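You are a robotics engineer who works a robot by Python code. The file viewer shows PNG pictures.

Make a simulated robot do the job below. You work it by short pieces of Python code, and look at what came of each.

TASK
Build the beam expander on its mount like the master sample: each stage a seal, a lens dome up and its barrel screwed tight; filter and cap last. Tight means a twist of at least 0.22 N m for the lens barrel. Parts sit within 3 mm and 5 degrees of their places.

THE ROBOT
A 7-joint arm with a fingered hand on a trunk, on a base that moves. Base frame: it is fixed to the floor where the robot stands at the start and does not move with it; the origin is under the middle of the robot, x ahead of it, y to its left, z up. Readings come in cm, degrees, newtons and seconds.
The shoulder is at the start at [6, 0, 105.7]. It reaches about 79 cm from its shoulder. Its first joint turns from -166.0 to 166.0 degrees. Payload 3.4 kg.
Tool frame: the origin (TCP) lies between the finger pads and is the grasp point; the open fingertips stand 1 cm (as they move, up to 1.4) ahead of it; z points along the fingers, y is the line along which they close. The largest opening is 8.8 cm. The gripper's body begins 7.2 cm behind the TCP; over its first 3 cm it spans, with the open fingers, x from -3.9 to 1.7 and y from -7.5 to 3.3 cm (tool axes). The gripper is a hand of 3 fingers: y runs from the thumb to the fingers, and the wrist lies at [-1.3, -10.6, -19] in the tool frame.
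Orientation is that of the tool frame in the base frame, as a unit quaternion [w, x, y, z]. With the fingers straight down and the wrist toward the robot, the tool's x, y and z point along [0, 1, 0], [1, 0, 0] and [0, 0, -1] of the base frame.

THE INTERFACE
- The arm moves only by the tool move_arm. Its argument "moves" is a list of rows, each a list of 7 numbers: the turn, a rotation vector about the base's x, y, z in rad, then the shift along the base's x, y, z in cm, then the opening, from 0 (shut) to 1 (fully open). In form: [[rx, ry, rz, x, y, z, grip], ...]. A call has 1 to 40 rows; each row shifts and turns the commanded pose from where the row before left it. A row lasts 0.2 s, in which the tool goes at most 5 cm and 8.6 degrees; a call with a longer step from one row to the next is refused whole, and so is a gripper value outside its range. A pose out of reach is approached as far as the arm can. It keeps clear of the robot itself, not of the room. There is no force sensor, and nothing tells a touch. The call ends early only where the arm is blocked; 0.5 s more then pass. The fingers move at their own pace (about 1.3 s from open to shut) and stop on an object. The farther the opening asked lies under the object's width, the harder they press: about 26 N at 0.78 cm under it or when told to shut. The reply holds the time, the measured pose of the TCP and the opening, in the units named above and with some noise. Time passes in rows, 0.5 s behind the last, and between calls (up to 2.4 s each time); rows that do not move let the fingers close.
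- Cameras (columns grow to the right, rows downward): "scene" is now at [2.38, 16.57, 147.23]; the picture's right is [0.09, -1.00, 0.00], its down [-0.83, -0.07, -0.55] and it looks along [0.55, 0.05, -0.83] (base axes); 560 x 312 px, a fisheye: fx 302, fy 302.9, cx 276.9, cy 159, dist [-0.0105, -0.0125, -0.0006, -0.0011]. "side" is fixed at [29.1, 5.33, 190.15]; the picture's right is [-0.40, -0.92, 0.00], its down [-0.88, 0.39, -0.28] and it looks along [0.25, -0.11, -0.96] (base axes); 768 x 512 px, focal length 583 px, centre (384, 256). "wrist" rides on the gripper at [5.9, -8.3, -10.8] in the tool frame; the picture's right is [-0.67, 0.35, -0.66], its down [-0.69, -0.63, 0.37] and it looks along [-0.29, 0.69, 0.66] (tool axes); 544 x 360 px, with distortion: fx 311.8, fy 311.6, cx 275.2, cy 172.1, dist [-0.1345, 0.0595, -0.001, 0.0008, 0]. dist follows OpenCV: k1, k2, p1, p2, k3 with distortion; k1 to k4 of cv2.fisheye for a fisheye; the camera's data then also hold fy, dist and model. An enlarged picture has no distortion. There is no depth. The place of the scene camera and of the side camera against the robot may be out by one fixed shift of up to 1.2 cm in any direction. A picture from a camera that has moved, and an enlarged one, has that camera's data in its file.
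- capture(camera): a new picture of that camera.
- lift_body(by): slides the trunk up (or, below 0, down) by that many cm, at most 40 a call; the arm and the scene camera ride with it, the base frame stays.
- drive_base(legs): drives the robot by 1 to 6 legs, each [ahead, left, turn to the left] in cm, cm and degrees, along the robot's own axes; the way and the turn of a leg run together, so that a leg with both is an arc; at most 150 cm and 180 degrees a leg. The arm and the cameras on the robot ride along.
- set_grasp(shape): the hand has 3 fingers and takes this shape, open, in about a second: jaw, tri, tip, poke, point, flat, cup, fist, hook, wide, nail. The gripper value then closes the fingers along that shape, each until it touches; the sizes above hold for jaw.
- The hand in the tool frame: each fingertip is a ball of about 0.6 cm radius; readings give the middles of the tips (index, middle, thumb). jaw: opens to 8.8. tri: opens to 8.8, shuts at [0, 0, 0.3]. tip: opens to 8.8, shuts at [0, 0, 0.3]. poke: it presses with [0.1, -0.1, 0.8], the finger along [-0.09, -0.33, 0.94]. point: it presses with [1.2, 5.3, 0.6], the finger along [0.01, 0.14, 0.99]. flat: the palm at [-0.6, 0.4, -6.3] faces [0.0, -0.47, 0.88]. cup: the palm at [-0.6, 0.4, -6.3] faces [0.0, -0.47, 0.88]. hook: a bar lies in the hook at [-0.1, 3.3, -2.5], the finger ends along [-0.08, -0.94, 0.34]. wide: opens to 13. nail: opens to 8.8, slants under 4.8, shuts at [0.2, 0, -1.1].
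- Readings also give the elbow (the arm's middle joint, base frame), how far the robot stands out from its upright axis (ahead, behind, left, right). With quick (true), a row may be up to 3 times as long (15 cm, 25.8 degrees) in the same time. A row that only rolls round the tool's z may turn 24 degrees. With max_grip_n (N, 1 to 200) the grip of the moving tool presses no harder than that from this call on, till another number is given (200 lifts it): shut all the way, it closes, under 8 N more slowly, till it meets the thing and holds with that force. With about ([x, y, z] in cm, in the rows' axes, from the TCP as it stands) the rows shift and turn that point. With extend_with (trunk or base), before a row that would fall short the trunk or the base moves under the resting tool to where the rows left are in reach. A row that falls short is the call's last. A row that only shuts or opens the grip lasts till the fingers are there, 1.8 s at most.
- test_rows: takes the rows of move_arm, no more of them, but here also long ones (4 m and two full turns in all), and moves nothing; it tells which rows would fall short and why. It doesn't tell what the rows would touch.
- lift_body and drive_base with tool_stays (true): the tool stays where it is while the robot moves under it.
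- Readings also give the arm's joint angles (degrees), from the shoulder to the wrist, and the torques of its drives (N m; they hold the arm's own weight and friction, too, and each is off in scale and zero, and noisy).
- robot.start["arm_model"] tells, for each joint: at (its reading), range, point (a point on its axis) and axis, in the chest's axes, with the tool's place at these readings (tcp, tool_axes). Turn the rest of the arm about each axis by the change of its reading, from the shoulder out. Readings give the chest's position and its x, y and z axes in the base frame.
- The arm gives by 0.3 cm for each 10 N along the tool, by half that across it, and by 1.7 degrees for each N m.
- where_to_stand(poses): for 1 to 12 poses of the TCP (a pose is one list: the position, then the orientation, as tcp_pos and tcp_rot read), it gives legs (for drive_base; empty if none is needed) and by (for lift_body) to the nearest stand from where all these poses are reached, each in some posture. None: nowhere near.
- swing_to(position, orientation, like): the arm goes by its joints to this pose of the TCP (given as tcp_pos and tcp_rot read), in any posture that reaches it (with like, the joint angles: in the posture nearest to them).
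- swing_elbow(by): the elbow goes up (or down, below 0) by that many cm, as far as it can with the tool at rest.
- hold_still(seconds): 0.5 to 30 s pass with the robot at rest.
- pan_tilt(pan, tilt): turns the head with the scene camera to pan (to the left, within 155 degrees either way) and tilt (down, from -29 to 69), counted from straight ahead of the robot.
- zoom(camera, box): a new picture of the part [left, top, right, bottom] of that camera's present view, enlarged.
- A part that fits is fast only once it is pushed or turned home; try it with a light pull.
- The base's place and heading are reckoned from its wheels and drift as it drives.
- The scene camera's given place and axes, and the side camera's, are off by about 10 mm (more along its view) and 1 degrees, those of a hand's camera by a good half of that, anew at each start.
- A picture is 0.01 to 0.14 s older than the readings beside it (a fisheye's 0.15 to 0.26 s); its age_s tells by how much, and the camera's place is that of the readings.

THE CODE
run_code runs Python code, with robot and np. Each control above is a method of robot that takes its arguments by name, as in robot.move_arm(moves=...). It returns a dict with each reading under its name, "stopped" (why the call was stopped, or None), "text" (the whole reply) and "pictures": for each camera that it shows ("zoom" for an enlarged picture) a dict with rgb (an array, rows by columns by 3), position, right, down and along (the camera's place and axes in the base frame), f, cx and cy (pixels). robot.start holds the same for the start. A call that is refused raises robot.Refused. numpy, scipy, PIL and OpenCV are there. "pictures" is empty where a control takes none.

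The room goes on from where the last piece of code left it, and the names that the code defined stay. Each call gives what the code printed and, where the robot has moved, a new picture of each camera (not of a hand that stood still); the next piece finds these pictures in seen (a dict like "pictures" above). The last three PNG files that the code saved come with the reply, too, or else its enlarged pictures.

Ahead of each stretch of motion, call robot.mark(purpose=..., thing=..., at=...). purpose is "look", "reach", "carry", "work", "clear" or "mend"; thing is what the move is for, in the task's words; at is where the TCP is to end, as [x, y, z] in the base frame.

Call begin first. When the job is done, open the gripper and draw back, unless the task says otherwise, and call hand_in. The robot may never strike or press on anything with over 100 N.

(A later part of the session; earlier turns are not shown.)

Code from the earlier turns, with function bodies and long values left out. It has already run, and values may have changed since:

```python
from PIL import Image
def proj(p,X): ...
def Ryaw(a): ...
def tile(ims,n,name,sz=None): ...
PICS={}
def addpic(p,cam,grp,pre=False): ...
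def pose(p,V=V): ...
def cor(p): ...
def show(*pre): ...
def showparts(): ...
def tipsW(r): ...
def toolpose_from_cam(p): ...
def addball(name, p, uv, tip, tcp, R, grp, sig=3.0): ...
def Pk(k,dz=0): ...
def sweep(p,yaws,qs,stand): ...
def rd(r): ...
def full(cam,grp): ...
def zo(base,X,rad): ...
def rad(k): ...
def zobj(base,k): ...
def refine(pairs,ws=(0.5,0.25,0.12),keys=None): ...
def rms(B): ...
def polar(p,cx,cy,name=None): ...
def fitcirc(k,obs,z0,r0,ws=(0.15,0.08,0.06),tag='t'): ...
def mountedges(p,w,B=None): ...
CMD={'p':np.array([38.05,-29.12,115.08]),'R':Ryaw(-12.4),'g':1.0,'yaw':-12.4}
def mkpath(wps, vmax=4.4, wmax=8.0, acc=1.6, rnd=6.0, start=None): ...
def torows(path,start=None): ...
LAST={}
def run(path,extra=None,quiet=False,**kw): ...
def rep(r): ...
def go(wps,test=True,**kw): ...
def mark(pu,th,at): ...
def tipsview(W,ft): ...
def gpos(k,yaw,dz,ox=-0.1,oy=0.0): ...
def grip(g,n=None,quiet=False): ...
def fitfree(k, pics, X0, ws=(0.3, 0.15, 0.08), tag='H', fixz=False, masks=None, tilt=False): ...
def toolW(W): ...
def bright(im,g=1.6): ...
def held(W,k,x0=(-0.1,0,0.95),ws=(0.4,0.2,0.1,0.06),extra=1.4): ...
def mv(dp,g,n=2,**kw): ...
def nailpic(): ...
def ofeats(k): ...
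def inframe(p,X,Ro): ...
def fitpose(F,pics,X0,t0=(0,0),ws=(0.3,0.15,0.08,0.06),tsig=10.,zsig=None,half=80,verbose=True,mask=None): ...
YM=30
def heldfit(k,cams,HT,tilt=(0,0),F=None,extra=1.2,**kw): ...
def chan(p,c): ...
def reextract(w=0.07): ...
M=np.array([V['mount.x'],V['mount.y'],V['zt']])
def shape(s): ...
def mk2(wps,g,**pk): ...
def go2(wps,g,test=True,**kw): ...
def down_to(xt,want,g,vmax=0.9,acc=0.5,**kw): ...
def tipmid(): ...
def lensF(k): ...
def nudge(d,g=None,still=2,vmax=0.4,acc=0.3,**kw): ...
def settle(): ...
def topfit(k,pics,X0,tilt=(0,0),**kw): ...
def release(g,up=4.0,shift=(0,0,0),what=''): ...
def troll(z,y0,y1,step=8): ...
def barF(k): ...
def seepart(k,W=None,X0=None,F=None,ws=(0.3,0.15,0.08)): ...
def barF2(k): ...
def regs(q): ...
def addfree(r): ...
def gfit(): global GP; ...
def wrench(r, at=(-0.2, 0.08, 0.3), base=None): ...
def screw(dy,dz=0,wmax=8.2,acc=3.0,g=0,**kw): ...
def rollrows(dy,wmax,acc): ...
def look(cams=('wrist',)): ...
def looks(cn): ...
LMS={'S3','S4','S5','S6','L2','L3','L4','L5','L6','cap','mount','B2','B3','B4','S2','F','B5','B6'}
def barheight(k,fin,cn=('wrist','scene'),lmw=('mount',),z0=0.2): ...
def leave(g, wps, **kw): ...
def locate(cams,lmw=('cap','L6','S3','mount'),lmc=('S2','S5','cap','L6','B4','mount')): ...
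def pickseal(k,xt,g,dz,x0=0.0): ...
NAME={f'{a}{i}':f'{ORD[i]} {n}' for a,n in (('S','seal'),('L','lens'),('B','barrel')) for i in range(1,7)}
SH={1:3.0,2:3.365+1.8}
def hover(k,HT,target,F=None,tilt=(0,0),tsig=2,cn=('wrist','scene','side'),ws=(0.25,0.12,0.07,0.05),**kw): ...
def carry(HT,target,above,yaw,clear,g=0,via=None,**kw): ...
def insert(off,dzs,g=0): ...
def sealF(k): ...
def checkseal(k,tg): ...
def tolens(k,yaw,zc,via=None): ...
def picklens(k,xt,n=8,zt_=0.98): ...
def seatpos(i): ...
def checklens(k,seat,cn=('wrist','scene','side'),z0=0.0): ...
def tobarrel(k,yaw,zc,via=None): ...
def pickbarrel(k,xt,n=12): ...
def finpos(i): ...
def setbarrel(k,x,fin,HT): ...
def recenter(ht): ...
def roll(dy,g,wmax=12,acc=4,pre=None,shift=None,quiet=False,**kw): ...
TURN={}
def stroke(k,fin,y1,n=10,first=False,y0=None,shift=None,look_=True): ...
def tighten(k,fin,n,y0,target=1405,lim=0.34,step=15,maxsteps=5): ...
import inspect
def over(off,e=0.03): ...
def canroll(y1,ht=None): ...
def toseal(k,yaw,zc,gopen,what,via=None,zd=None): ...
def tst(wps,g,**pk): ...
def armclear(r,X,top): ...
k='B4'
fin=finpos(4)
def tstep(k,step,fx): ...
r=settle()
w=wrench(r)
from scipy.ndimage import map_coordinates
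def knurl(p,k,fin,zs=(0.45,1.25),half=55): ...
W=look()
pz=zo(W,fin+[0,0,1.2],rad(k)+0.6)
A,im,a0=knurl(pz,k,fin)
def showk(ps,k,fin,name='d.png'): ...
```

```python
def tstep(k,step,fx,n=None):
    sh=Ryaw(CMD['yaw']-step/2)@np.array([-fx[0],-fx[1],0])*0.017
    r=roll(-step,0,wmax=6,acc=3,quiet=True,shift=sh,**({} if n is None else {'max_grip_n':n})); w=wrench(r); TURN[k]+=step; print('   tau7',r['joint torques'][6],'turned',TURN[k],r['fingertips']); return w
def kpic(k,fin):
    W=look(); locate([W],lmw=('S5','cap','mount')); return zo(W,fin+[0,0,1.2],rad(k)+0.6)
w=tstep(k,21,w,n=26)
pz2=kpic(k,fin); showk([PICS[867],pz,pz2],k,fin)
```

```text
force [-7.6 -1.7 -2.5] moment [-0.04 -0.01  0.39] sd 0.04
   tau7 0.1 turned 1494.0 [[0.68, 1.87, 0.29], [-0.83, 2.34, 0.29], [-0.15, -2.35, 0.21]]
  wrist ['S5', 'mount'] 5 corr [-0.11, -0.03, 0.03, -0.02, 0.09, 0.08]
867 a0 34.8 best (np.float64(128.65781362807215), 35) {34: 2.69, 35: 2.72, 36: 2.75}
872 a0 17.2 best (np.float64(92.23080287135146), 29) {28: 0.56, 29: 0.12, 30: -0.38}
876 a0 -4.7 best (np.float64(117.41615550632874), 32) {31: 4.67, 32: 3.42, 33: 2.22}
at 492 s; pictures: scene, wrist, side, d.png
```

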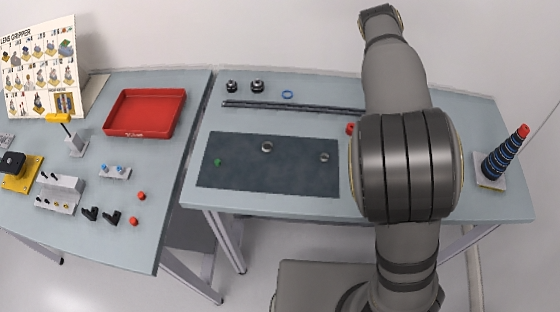

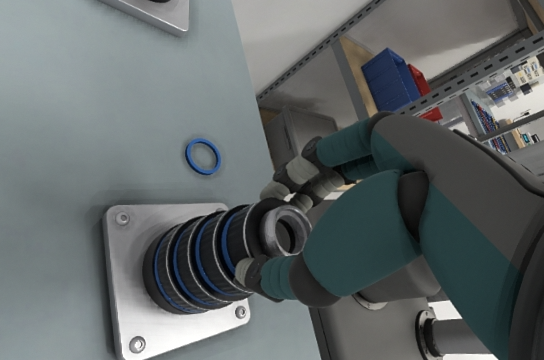

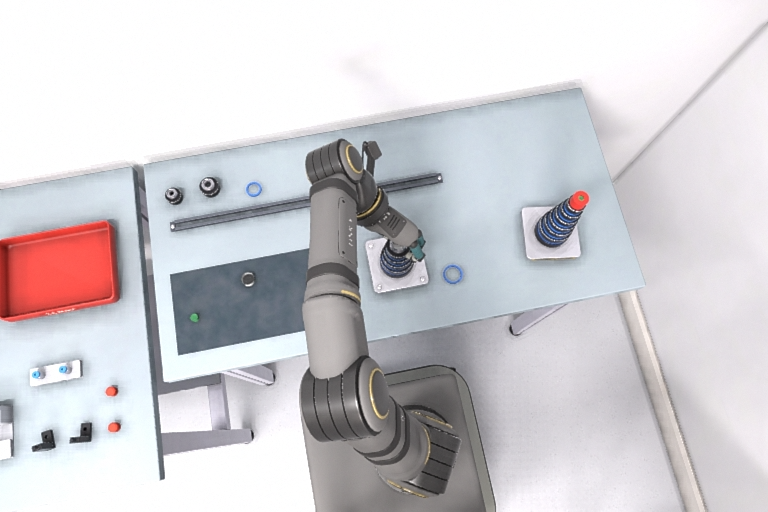

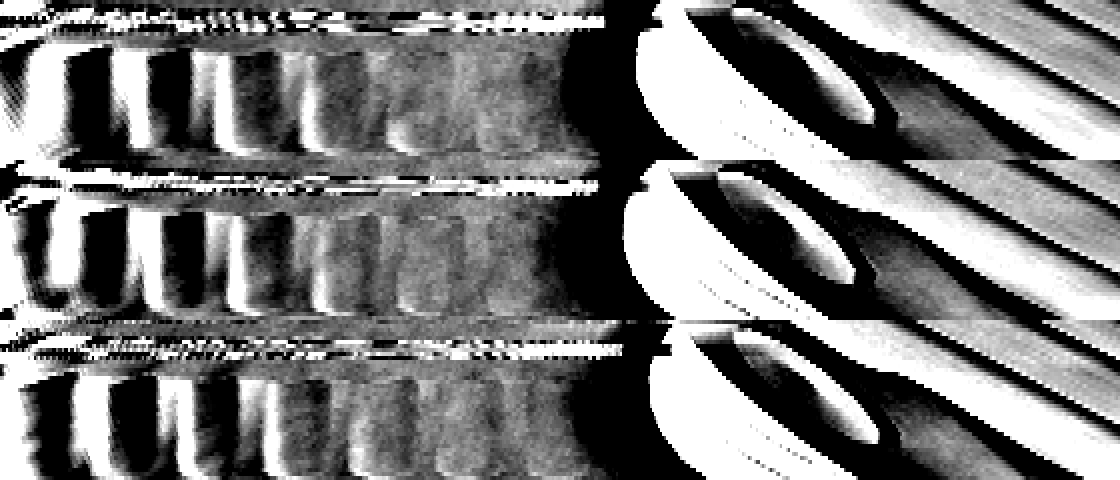

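```python
SH[5]=SH[4]+0.4-0.045+1.8
k='S5'
xt=toseal(k,5,100.5,(2*rad('B4')+1.5)/8.8,NAME['B4'],zd=100.5)
print(armclear(LAST['r'],M,97.6)[1],armclear(LAST['r'],(48.6,-36.5),103.2)[1])
```

```text
t=499.7 cmd=[ 48.55 -16.47  87.86] yaw=5.0 d=[ 0.13  0.04 -0.06] drot=[ 0.08 -0.08  0.11]
   w 5.84 tips [[0.54, 3.48, 0.42], [-0.83, 3.42, 0.48], [0.02, -3.51, 0.4]] q [117.3, 95.8, 113.5, 136.9, -78.5, 73.2, 3.4] tau [0.32, -5.69, 4.38, -0.66, -0.02, -0.53, 0.04] elbow [9.5, -19.75, 95.14] chest 96.53
  fit [ 4.8621e+01 -1.6440e+01  8.5151e+01 -3.0000e-03 -4.0000e-03] {'wrof': (60, 0.29), 'wron': (60, 0.56), 'wrif': (60, 0.4), 'wrin': (60, 0.32)}
S5 seen-model [-0.    0.05  0.04] in tool [ 2.000e-03 -1.550e-01  2.681e+00]
[32.7, 32.8, 36.3, 38.4, 21.5, 16.3, 10.3] [46.3, 44.6, 42.5, 33.4, 20.9, 19.3, 19.2]
at 501 s; pictures: scene, wrist, side, d.png
```

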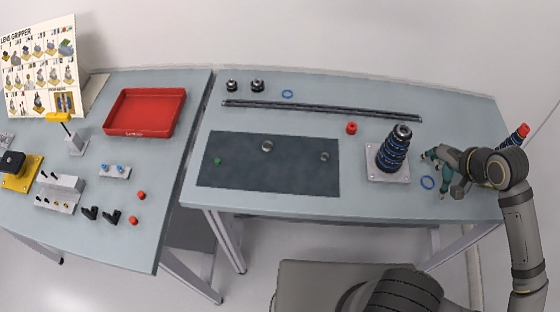

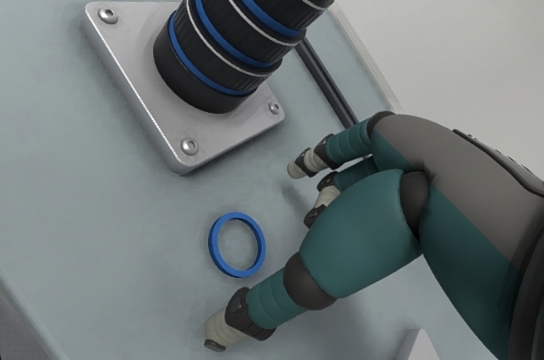

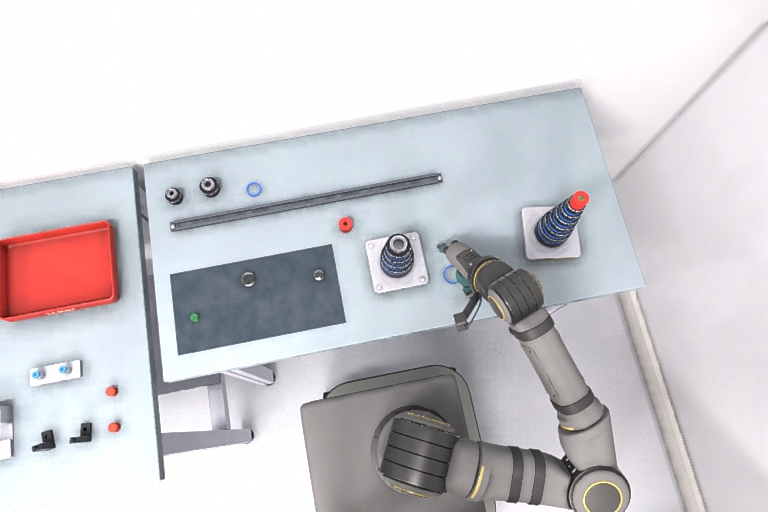

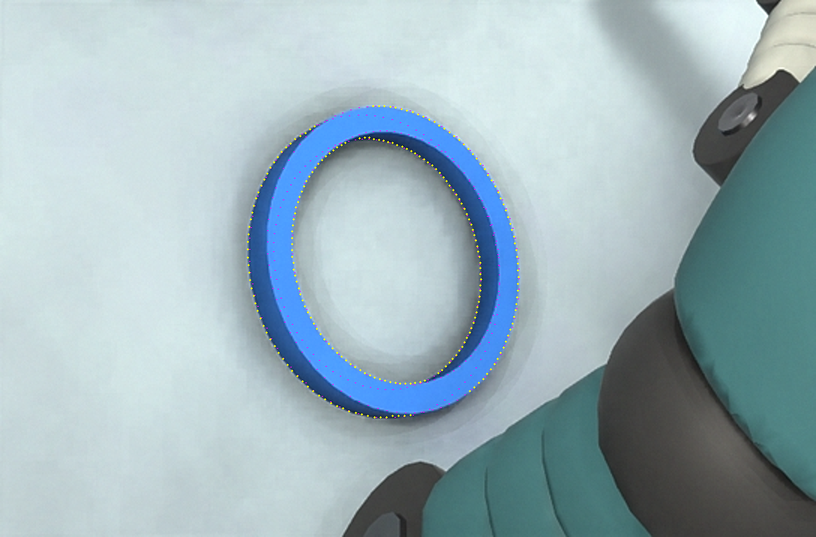

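```python
LMS.discard(k)
def sealdown(k,xt,g,dz,x0):
    r=down_to(xt,(x0,-0.06,dz),g,vmax=0.9,acc=0.45); wrench(r)
    W=look(); t,R=toolW(W); xt2,im,W,pz=seepart(k,W,t+R@np.array([x0,-0.06,dz])); tile([bright(im)],1,'d.png'); return xt2
xt2=sealdown(k,xt,0.45,-0.53,-0.02)
```

```text
t=502.6 cmd=[ 48.45 -16.46  84.65] yaw=5.0 d=[ 0.13  0.08 -0.09] drot=[ 0.08 -0.08  0.11]
   w 3.98 tips [[0.12, 2.44, -1.15], [-0.83, -0.35, -3.91], [0.0, -2.57, -1.07]] q [119.6, 97.9, 107.7, 139.3, -83.0, 70.4, 2.3] tau [-0.12, -5.88, 3.91, -0.15, -0.06, -0.37, 0.04] elbow [8.74, -19.05, 93.44] chest 96.23
   force [-0.1  1.1  3. ] moment [-0.   -0.02  0.02] sd 0.04
  fit [ 4.8644e+01 -1.6355e+01  8.5205e+01 -6.0000e-03 -1.1000e-02] {'wrof': (58, 0.36), 'wron': (47, 0.83), 'wrif': (60, 0.37), 'wrin': (60, 0.21)}
S5 seen-model [ 0.03  0.01 -0.03] in tool [-0.015 -0.026 -0.501]
at 503 s; pictures: scene, wrist, side, d.png
```

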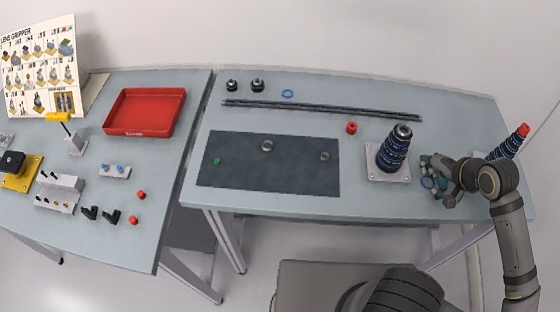

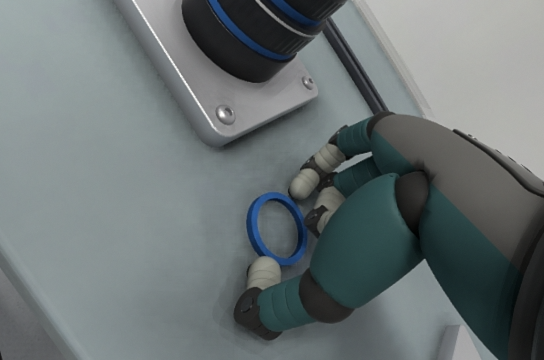

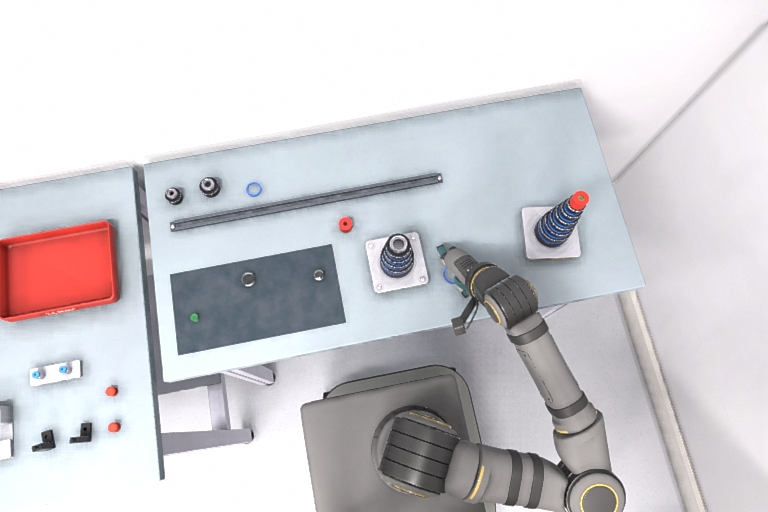

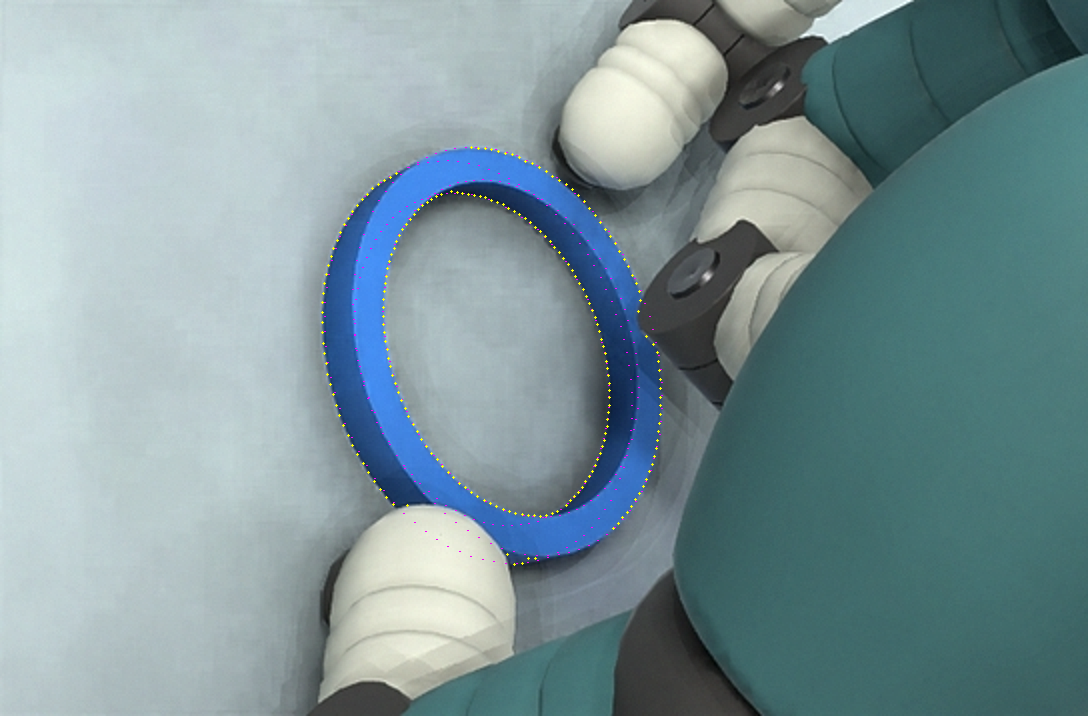

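```python
tg=M+[0,0,SH[5]]; HT=np.array([0.07,-0.02,-0.27])
hov=tg+[0,0,1.4]-Ryaw(YM)@HT-np.array([0.14,-0.08,-0.05]); z=hov[2]+1.8
wps=[((CMD['p'][0],CMD['p'][1],z),CMD['yaw']+3),((hov[0],hov[1],z),YM),(hov,YM)]
print(tst(wps,0,vmax=4.0,acc=0.75,rnd=3))
r=grip(0,5); mark('carry',NAME[k],hov)
r=go2(wps,0,vmax=4.0,acc=0.75,rnd=3,test=False); settle()
x,cams,pics=hover(k,HT,tg,tsig=10,lmw=('cap','L6','mount'),lmc=('cap','L6','mount'))
```

```text
(12, 'every row is in reach')
t=503.4 cmd=[ 48.45 -16.46  84.65] yaw=5.0 d=[ 0.18  0.1  -0.07] drot=[ 0.09 -0.24 -0.06]
   w 3.11 tips [[0.09, 1.94, -1.0], [-0.83, -0.35, -3.91], [0.1, -2.43, -1.09]] q [119.6, 97.9, 107.7, 139.3, -83.0, 70.4, 2.3] tau [0.27, -6.43, 3.73, -0.29, -0.02, -0.04, 0.01] elbow [8.25, -18.93, 93.77] chest 96.24
t=506.2 cmd=[54.5  -7.84 97.94] yaw=30.0 d=[ 0.17  0.04 -0.11] drot=[0.06 0.1  0.25]
   w 2.81 tips [[0.09, 1.94, -1.0], [-0.75, -0.28, -4.72], [0.14, -2.21, -1.04]] q [90.8, 82.6, 126.0, 119.9, -60.4, 79.4, -4.3] tau [0.41, -6.4, 4.52, -1.62, 0.02, -0.56, 0.06] elbow [20.41, -23.34, 101.59] chest 96.43
t=506.7 cmd=[54.5  -7.84 97.94] yaw=30.0 d=[ 0.16  0.03 -0.11] drot=[0.06 0.1  0.25]
   w 2.81 tips [[0.09, 1.94, -1.0], [-0.75, -0.28, -4.72], [0.14, -2.21, -1.04]] q [90.8, 82.6, 126.0, 119.9, -60.4, 79.4, -4.3] tau [0.14, -6.96, 4.62, -1.98, 0.1, -0.48, 0.07] elbow [20.41, -23.34, 101.59] chest 96.43
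  wrist ['L6', 'cap', 'mount'] 6 corr [-0.03, -0.02, 0.06, -0.02, 0.05, -0.11]
  scene ['L6', 'cap', 'mount'] 6 corr [-0.0, 0.01, 0.01, -0.0, 0.01, -0.01]
  fit [ 5.4606e+01 -7.6920e+00  9.8208e+01 -4.6610e+00  7.1000e-02] {'wrof': (57, 0.28), 'wron': (39, 1.22), 'wrif': (60, 0.54), 'wrin': (43, 1.05), 'scof': (52, 0.27), 'scon': (55, 1.16), 'scif': (59, 0.29), 'scin': (56, 0.18), 'siof': (10, 0.7), 'sion': (42, 2.16), 'siif': (19, 1.0), 'siin': (46, 1.24)}
offset [0.014 0.176 1.448] tilt [-4.66  0.07] in tool [ 0.133 -0.032 -0.294]
at 507 s; pictures: scene, wrist, side, d.png
```

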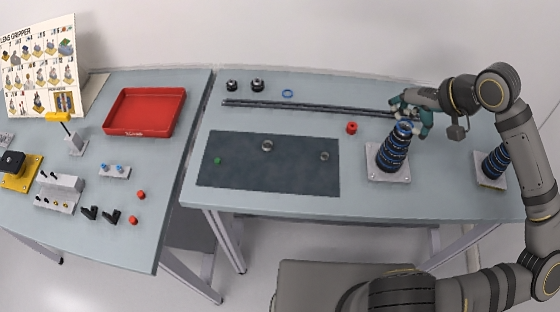

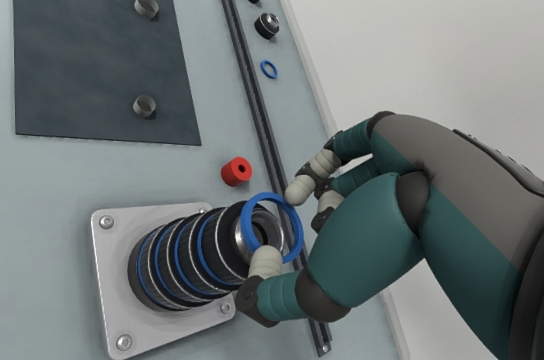

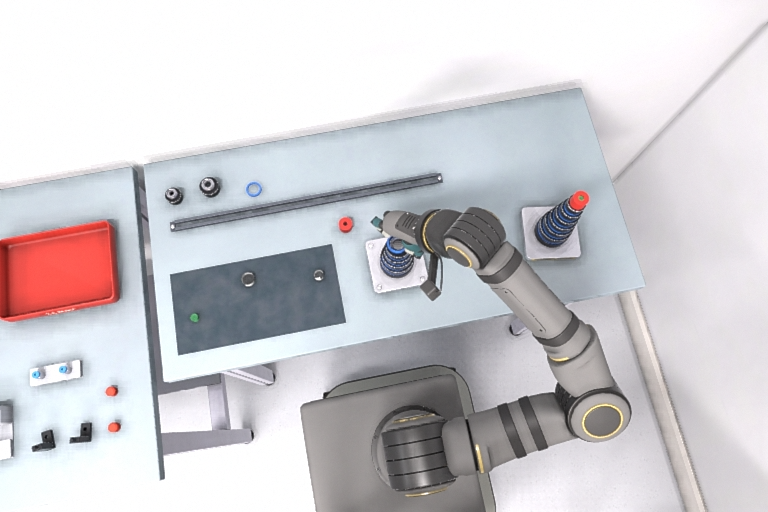

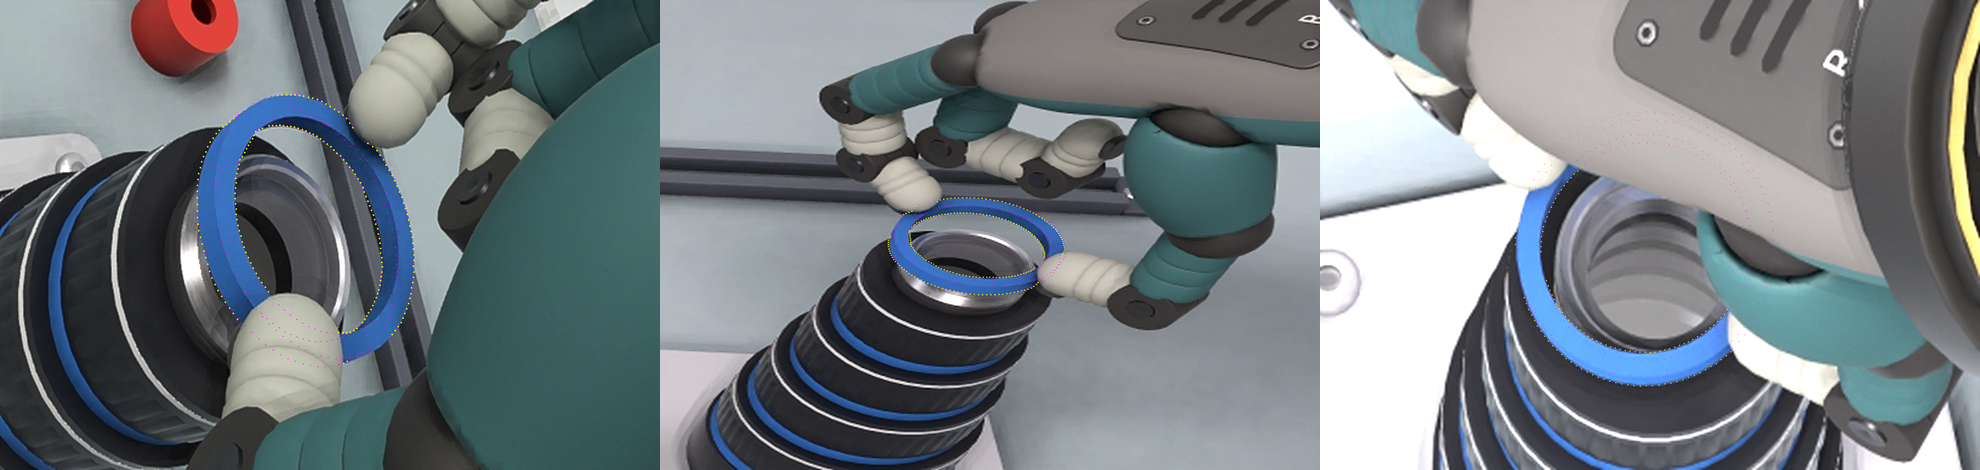

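```python
off=over(x[:3]-tg-Ryaw(YM)@[0.02,0,0],0.02); d=off[2]-0.3
r=insert(off,[-.06*d,-.25*d,-.52*d,-.8*d,-d]); wrench(r)
x,cams,pics=hover(k,np.array([0.15,0,-0.28]),tg,tsig=10,F=sealF(k),tilt=(-3,0),lmw=('cap','L6','mount'),lmc=('mount',))
```

```text
t=508.2 cmd=[54.48 -8.02 96.79] yaw=30.0 d=[ 0.14  0.12 -0.15] drot=[0.06 0.1  0.25]
   w 2.76 tips [[0.14, 1.97, -0.99], [-0.7, -0.3, -4.75], [0.14, -2.21, -1.04]] q [91.8, 83.8, 124.6, 121.5, -61.4, 78.4, -4.8] tau [-0.11, -7.36, 4.56, -1.95, -0.02, -0.47, 0.02] elbow [19.79, -23.0, 101.3] chest 96.43
   force [-0.5  0.3  0.3] moment [ 0.05 -0.   -0.01] sd 0.04
  wrist ['L6', 'cap', 'mount'] 6 corr [0.12, 0.02, 0.01, -0.01, -0.13, -0.05]
  scene ['mount'] 1 corr [-0.0, -0.0, 0.0, -0.0, -0.0, -0.0]
  fit [ 5.4569e+01 -7.8830e+00  9.6870e+01  6.3000e-02  1.2510e+00] {'wron': (39, 1.51), 'wrin': (39, 1.16), 'wrof': (13, 1.01), 'scon': (57, 0.91), 'scin': (53, 1.5), 'scof': (7, 1.15), 'sion': (47, 1.9), 'siin': (49, 2.03), 'siof': (8, 1.14)}
offset [-0.023 -0.015  0.11 ] tilt [0.06 1.25] in tool [ 0.11  -0.01  -0.124]
at 508 s; pictures: scene, wrist, side, d.png
```

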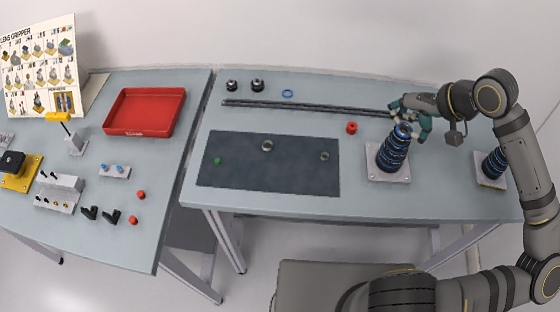

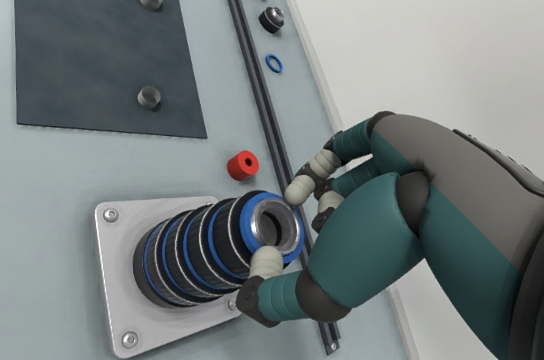

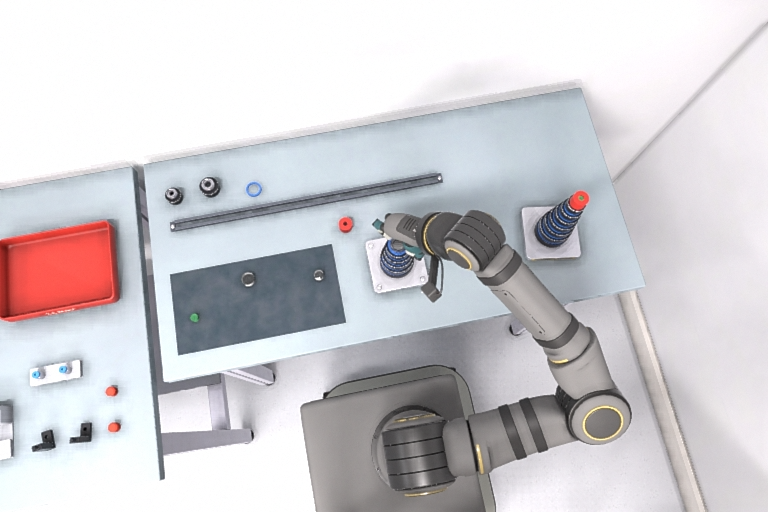

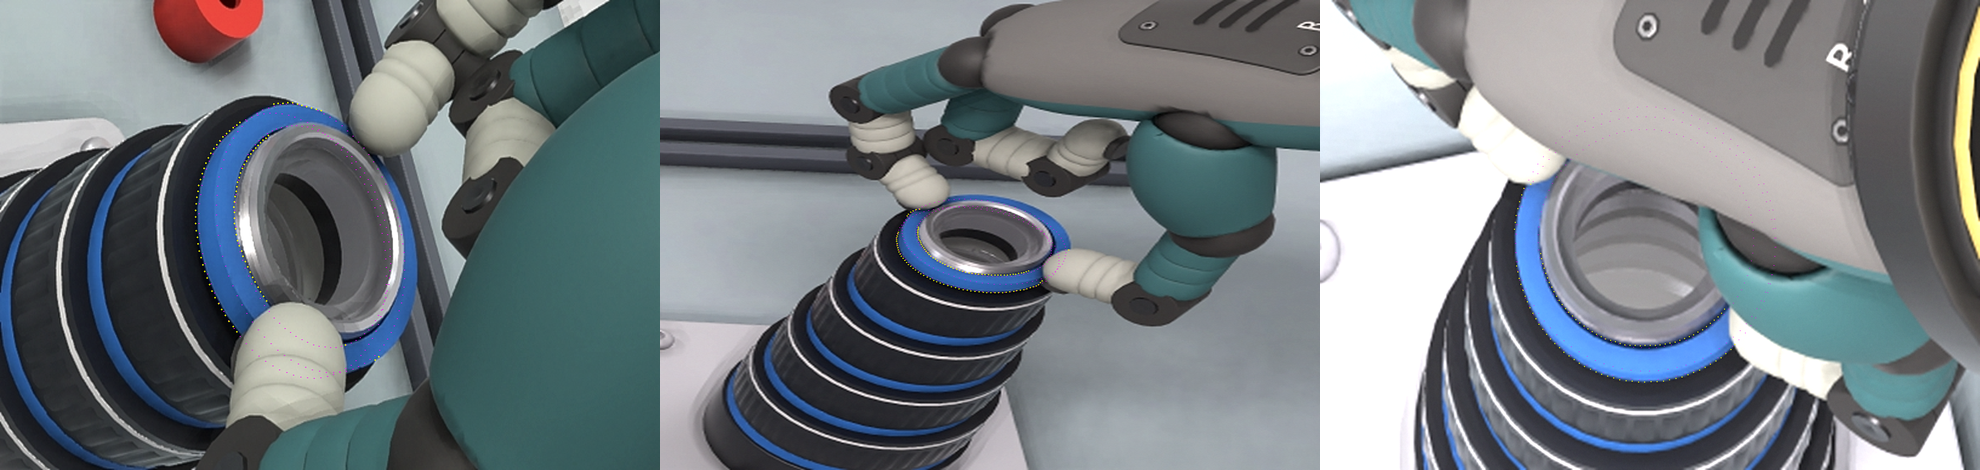

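```python
release(0.46,4.0,(0,0,0),NAME[k])
x=checkseal(k,tg)
```

```text
t=510.6 cmd=[ 54.48  -8.02 100.79] yaw=30.0 d=[0.11 0.06 0.03] drot=[0.06 0.1  0.25]
   w 4.01 tips [[-0.02, 2.61, -1.01], [-0.66, -0.33, -3.93], [0.09, -2.76, -1.03]] q [89.6, 79.3, 129.0, 115.3, -57.2, 81.8, -4.7] tau [-0.41, -7.26, 4.7, -2.17, 0.12, -0.42, 0.01] elbow [21.0, -22.59, 103.59] chest 96.43
  wrist ['L6', 'cap', 'mount'] 5 corr [-0.03, -0.03, 0.05, 0.05, -0.03, -0.01]
  scene ['L5', 'L6', 'S6', 'cap', 'mount'] 13 corr [-0.01, 0.02, 0.0, -0.01, -0.0, -0.01]
  fit [ 5.4587e+01 -7.8930e+00  9.6692e+01 -8.4000e-02  2.6640e+00] {'wron': (60, 1.01), 'wrin': (60, 0.7), 'scon': (60, 0.95), 'scin': (60, 0.44), 'sion': (60, 0.51), 'siin': (60, 1.04)}
offset [-0.005 -0.026 -0.068] tilt [-0.1  2.7]
at 511 s; pictures: scene, wrist, side, d.png
```

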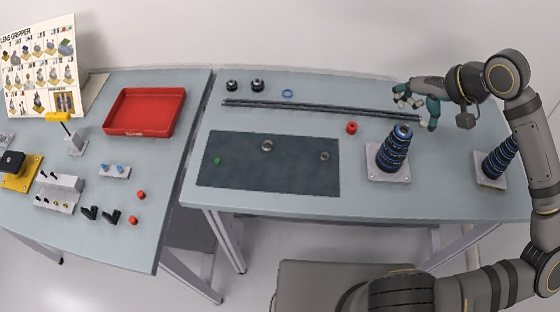

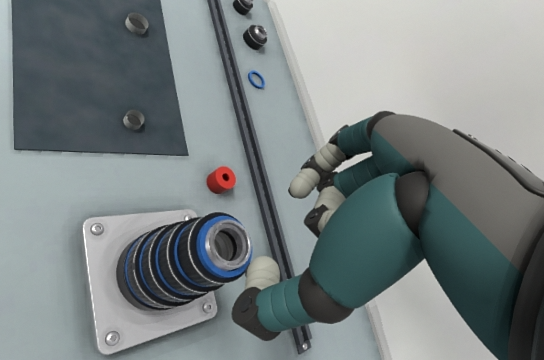

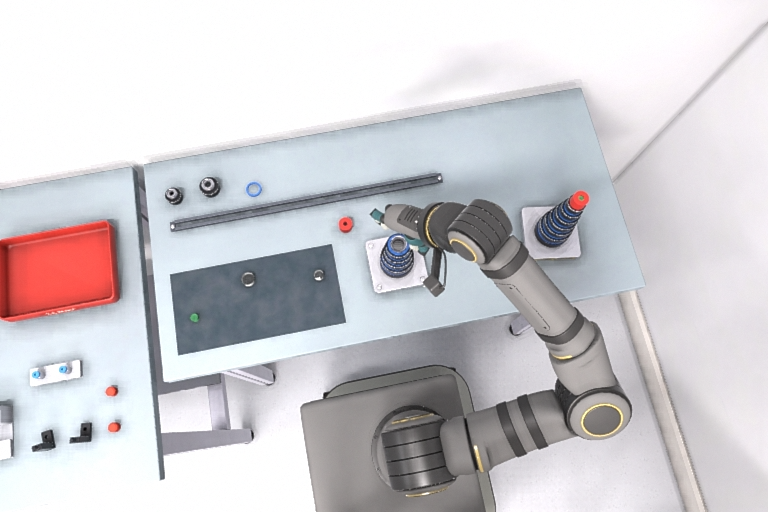

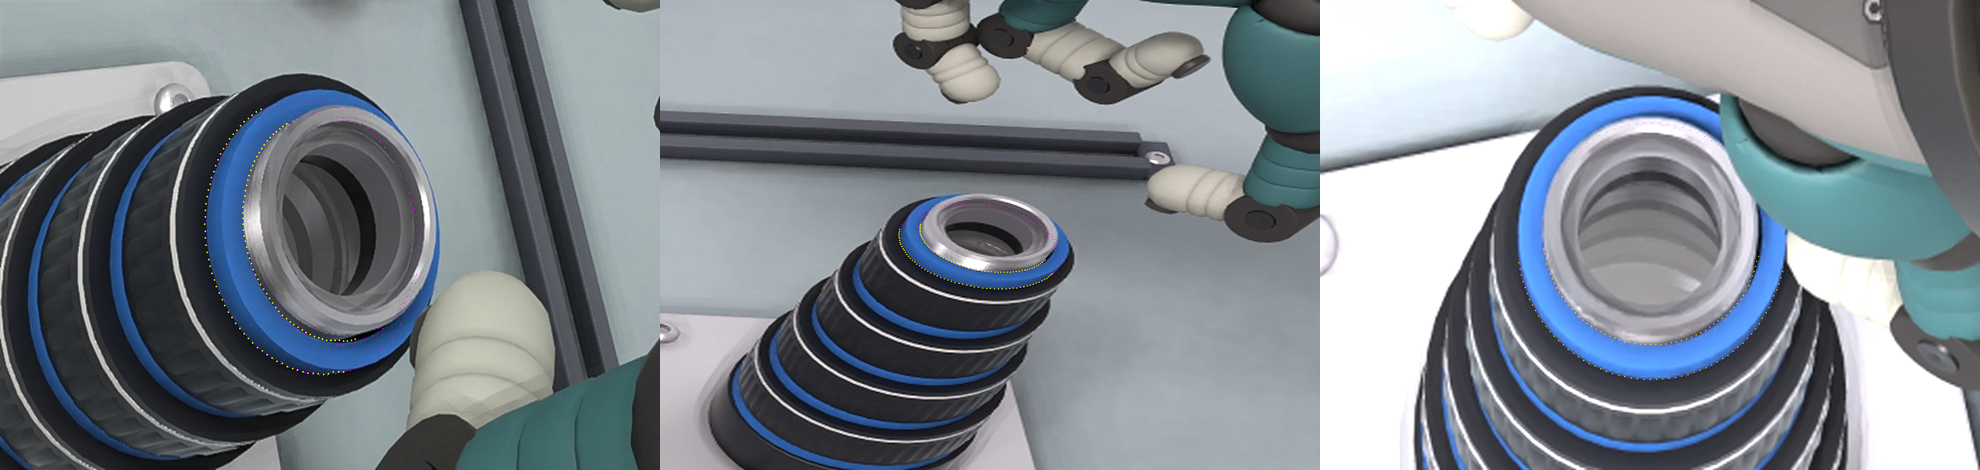

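```python
k='L5'
xt=tolens(k,30,95.5,via=[((57.0,1.0,100.8),30)])
print(armclear(LAST['r'],M,97.6)[1])
```

```text
t=514.2 cmd=[62.14 18.22 88.55] yaw=30.0 d=[ 0.32  0.07 -0.16] drot=[0.02 0.26 0.25]
   w 3.57 tips [[0.46, 2.39, 0.3], [-0.93, 2.38, 0.26], [0.01, -2.48, 0.28]] q [48.6, 49.9, 97.9, 122.6, -76.2, 44.4, 42.2] tau [0.57, -4.95, 4.34, -3.09, -0.2, -0.47, 0.08] elbow [35.87, -12.81, 113.42] chest 96.28
  fit [ 6.2449e+01  1.8001e+01  8.5444e+01  0.0000e+00 -1.0000e-03] {'wrof': (49, 0.05), 'wron': (51, 0.07), 'wrin': (41, 0.08)}
L5 seen-model [ 0.09 -0.06  0.08] in tool [-0.206 -0.126  3.098]
[32.7, 28.8, 24.6, 19.0, 17.4, 22.0, 22.5]
at 514 s; pictures: scene, wrist, side, d.png
```

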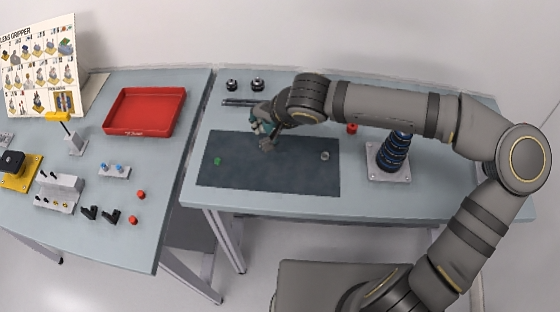

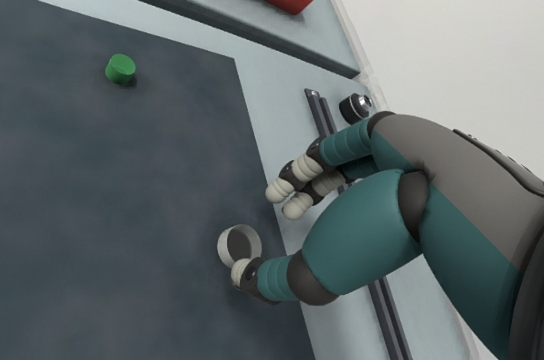

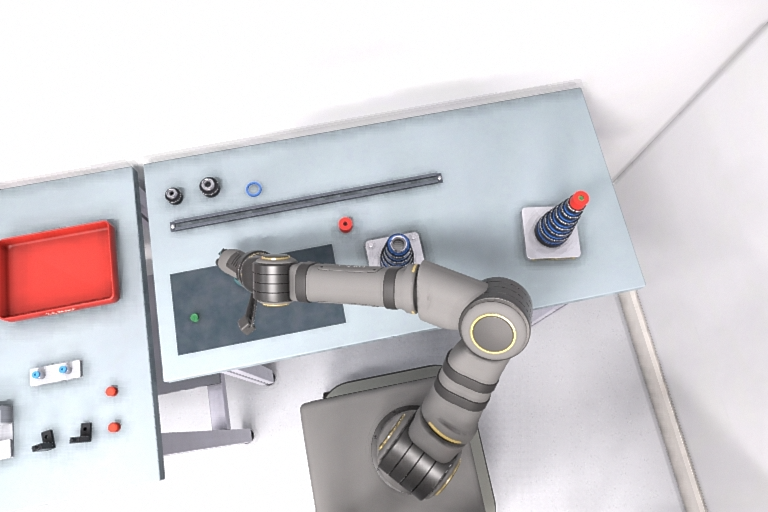

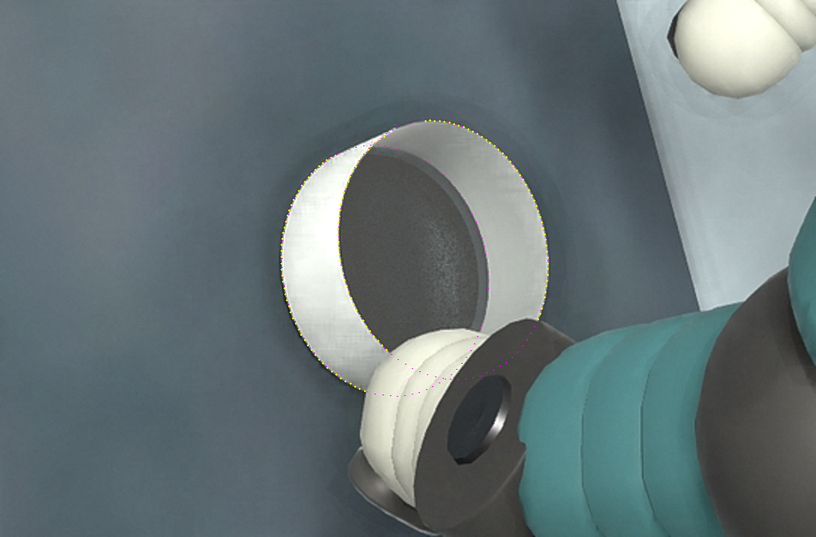

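```python
HT=picklens(k,xt,zt_=1.0)
seat=seatpos(5); mark('carry',NAME[k],seat+[0,0,1.0])
HT=np.array([HT[0],(tipmid()+HT[1])/2,HT[2]])
hov=seat+[0,0,0.65]-Ryaw(YM)@HT-np.array([0.18,0.02,-0.08]); z=hov[2]+2.0
r=go2([((CMD['p'][0]-1,CMD['p'][1]-2,z-7),YM),((57,0,z),YM),((hov[0],hov[1],z),YM),(hov,YM)],0,vmax=4.0,acc=1.2,rnd=4); settle()
x,cams,pics=hover(k,HT,seat,F=lensF(k),tsig=5,lmw=('cap','L6','mount'))
```

```text
t=515.7 cmd=[62.05 18.13 86.45] yaw=30.0 d=[ 0.17  0.11 -0.03] drot=[0.02 0.26 0.25]
   w 3.57 tips [[0.46, 2.39, 0.3], [-0.93, 2.38, 0.26], [0.01, -2.48, 0.28]] q [47.6, 50.0, 94.6, 124.4, -80.1, 41.9, 45.2] tau [-0.3, -5.72, 4.28, -3.03, -0.21, -0.45, 0.05] elbow [36.28, -12.8, 113.14] chest 96.14
t=517.5 cmd=[62.05 18.13 86.45] yaw=30.0 d=[ 0.16  0.16 -0.05] drot=[0.02 0.26 0.25]
   w 1.73 tips [[0.55, 1.39, 0.32], [-1.03, 1.47, 0.3], [0.17, -1.52, 0.15]] q [47.5, 50.0, 94.6, 124.4, -80.2, 41.8, 45.3] tau [0.15, -5.33, 4.35, -3.11, -0.13, -0.38, 0.05] elbow [36.22, -12.89, 113.4] chest 96.14
  fit [6.2475e+01 1.8061e+01 8.5365e+01 1.3000e-02 2.0000e-02] {'wrof': (14, 0.22), 'wron': (31, 0.46), 'wrin': (30, 0.81)}
L5 seen-model [ 0.16 -0.07 -0.04] in tool [-0.305  0.099  1.042]
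t=520.6 cmd=[54.22 -7.65 99.21] yaw=30.0 d=[ 0.27  0.07 -0.1 ] drot=[0.16 0.04 0.25]
   w 1.65 tips [[0.55, 1.39, 0.32], [-1.03, 1.47, 0.3], [0.08, -1.52, 0.3]] q [91.0, 80.8, 127.5, 118.5, -58.2, 79.9, -4.5] tau [-0.22, -6.55, 4.4, -1.77, 0.05, -0.41, 0.08] elbow [20.19, -22.63, 102.52] chest 96.32
t=521.1 cmd=[54.22 -7.65 99.21] yaw=30.0 d=[ 0.27  0.09 -0.1 ] drot=[0.06 0.1  0.25]
   w 1.65 tips [[0.55, 1.39, 0.32], [-1.03, 1.47, 0.3], [0.08, -1.52, 0.3]] q [91.0, 80.7, 127.5, 118.5, -58.2, 80.0, -4.4] tau [0.04, -6.98, 4.66, -1.91, 0.08, -0.5, 0.04] elbow [20.28, -22.76, 102.77] chest 96.31
  wrist ['L6', 'cap', 'mount'] 6 corr [0.09, 0.04, 0.03, 0.05, -0.05, -0.1]
  scene ['L6', 'S6', 'cap', 'mount'] 10 corr [-0.0, 0.02, 0.01, -0.0, 0.01, -0.01]
  fit [ 5.4637e+01 -7.9040e+00  9.8163e+01  8.2000e-02 -2.9300e-01] {'wron': (31, 0.55), 'wrin': (30, 0.5), 'scon': (44, 0.1), 'scin': (32, 0.2), 'sion': (38, 0.15), 'siin': (35, 0.34)}
offset [ 0.045 -0.036  0.728] tilt [ 0.08 -0.29] in tool [-0.294  0.097  0.996]
at 521 s; pictures: scene, wrist, side, d.png
```

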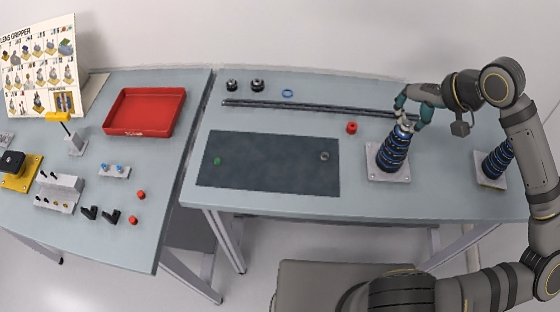

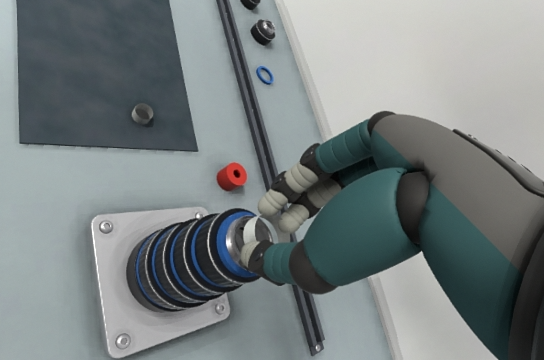

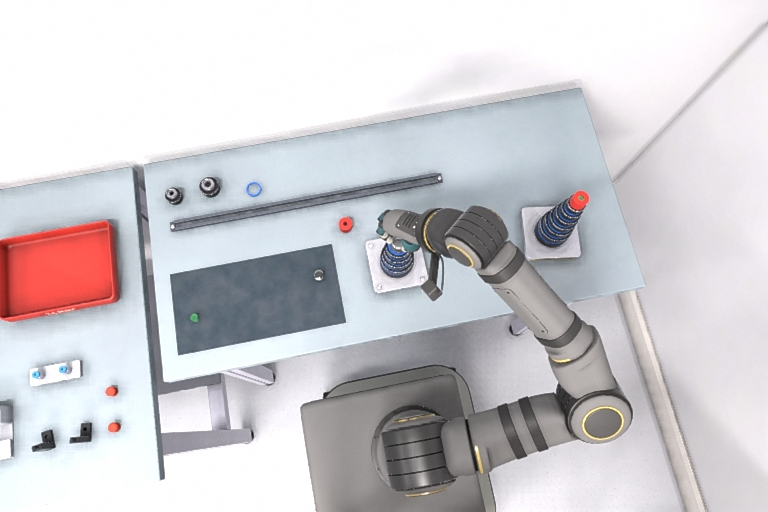

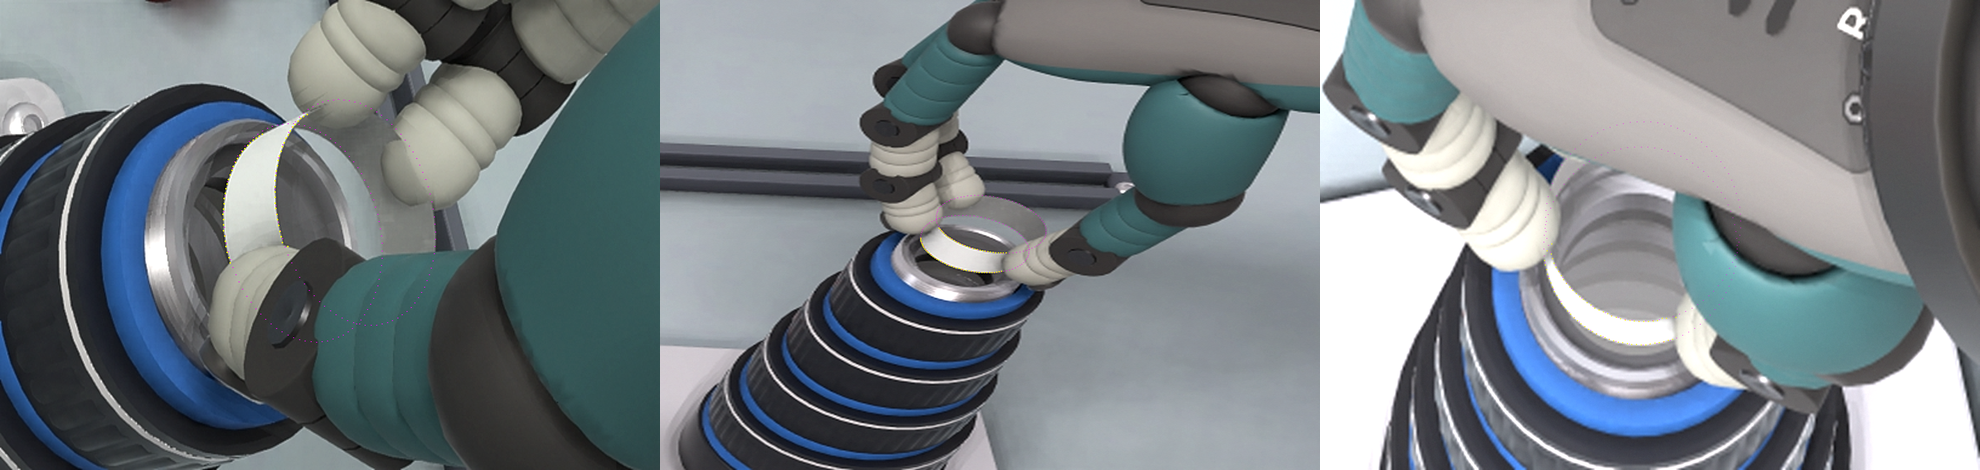

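```python
off=x[:3]-seat; off[0]*=0.5; d=off[2]+0.0
r=insert(off,[-.08*d,-.28*d,-.56*d,-.84*d,-d]); wrench(r); settle()
x1=checklens(k,seat)
```

```text
t=522.3 cmd=[54.2  -7.61 98.48] yaw=30.0 d=[ 0.1   0.   -0.05] drot=[0.06 0.1  0.25]
   w 1.6 tips [[0.44, 1.19, 0.27], [-1.07, 1.35, 0.32], [-0.01, -1.31, 0.21]] q [91.4, 81.2, 126.8, 119.7, -58.8, 79.2, -4.3] tau [0.22, -6.33, 4.08, -1.47, 0.02, -0.52, 0.02] elbow [20.01, -22.81, 102.54] chest 96.31
   force [-0.2  0.9  1.9] moment [-0.03 -0.01 -0.01] sd 0.04
t=522.8 cmd=[54.2  -7.61 98.48] yaw=30.0 d=[ 0.1   0.   -0.05] drot=[0.06 0.1  0.25]
   w 1.59 tips [[0.44, 1.19, 0.27], [-1.07, 1.35, 0.32], [-0.01, -1.31, 0.21]] q [91.4, 81.2, 126.8, 119.7, -58.8, 79.2, -4.3] tau [-0.02, -6.76, 4.22, -1.72, 0.06, -0.45, 0.05] elbow [20.01, -22.81, 102.54] chest 96.31
  wrist ['L6', 'cap', 'mount'] 6 corr [0.05, -0.03, 0.13, 0.05, -0.17, -0.11]
  scene ['L6', 'S6', 'cap', 'mount'] 10 corr [0.0, 0.02, 0.01, -0.01, 0.01, -0.01]
  fit [54.633 -7.791 97.576  1.196  0.183] {'wrin': (28, 0.16), 'scin': (28, 0.1), 'siin': (28, 0.21)}
offset [0.041 0.077 0.141] tilt [1.2 0.2]
at 523 s; pictures: scene, wrist, side, d.png
```

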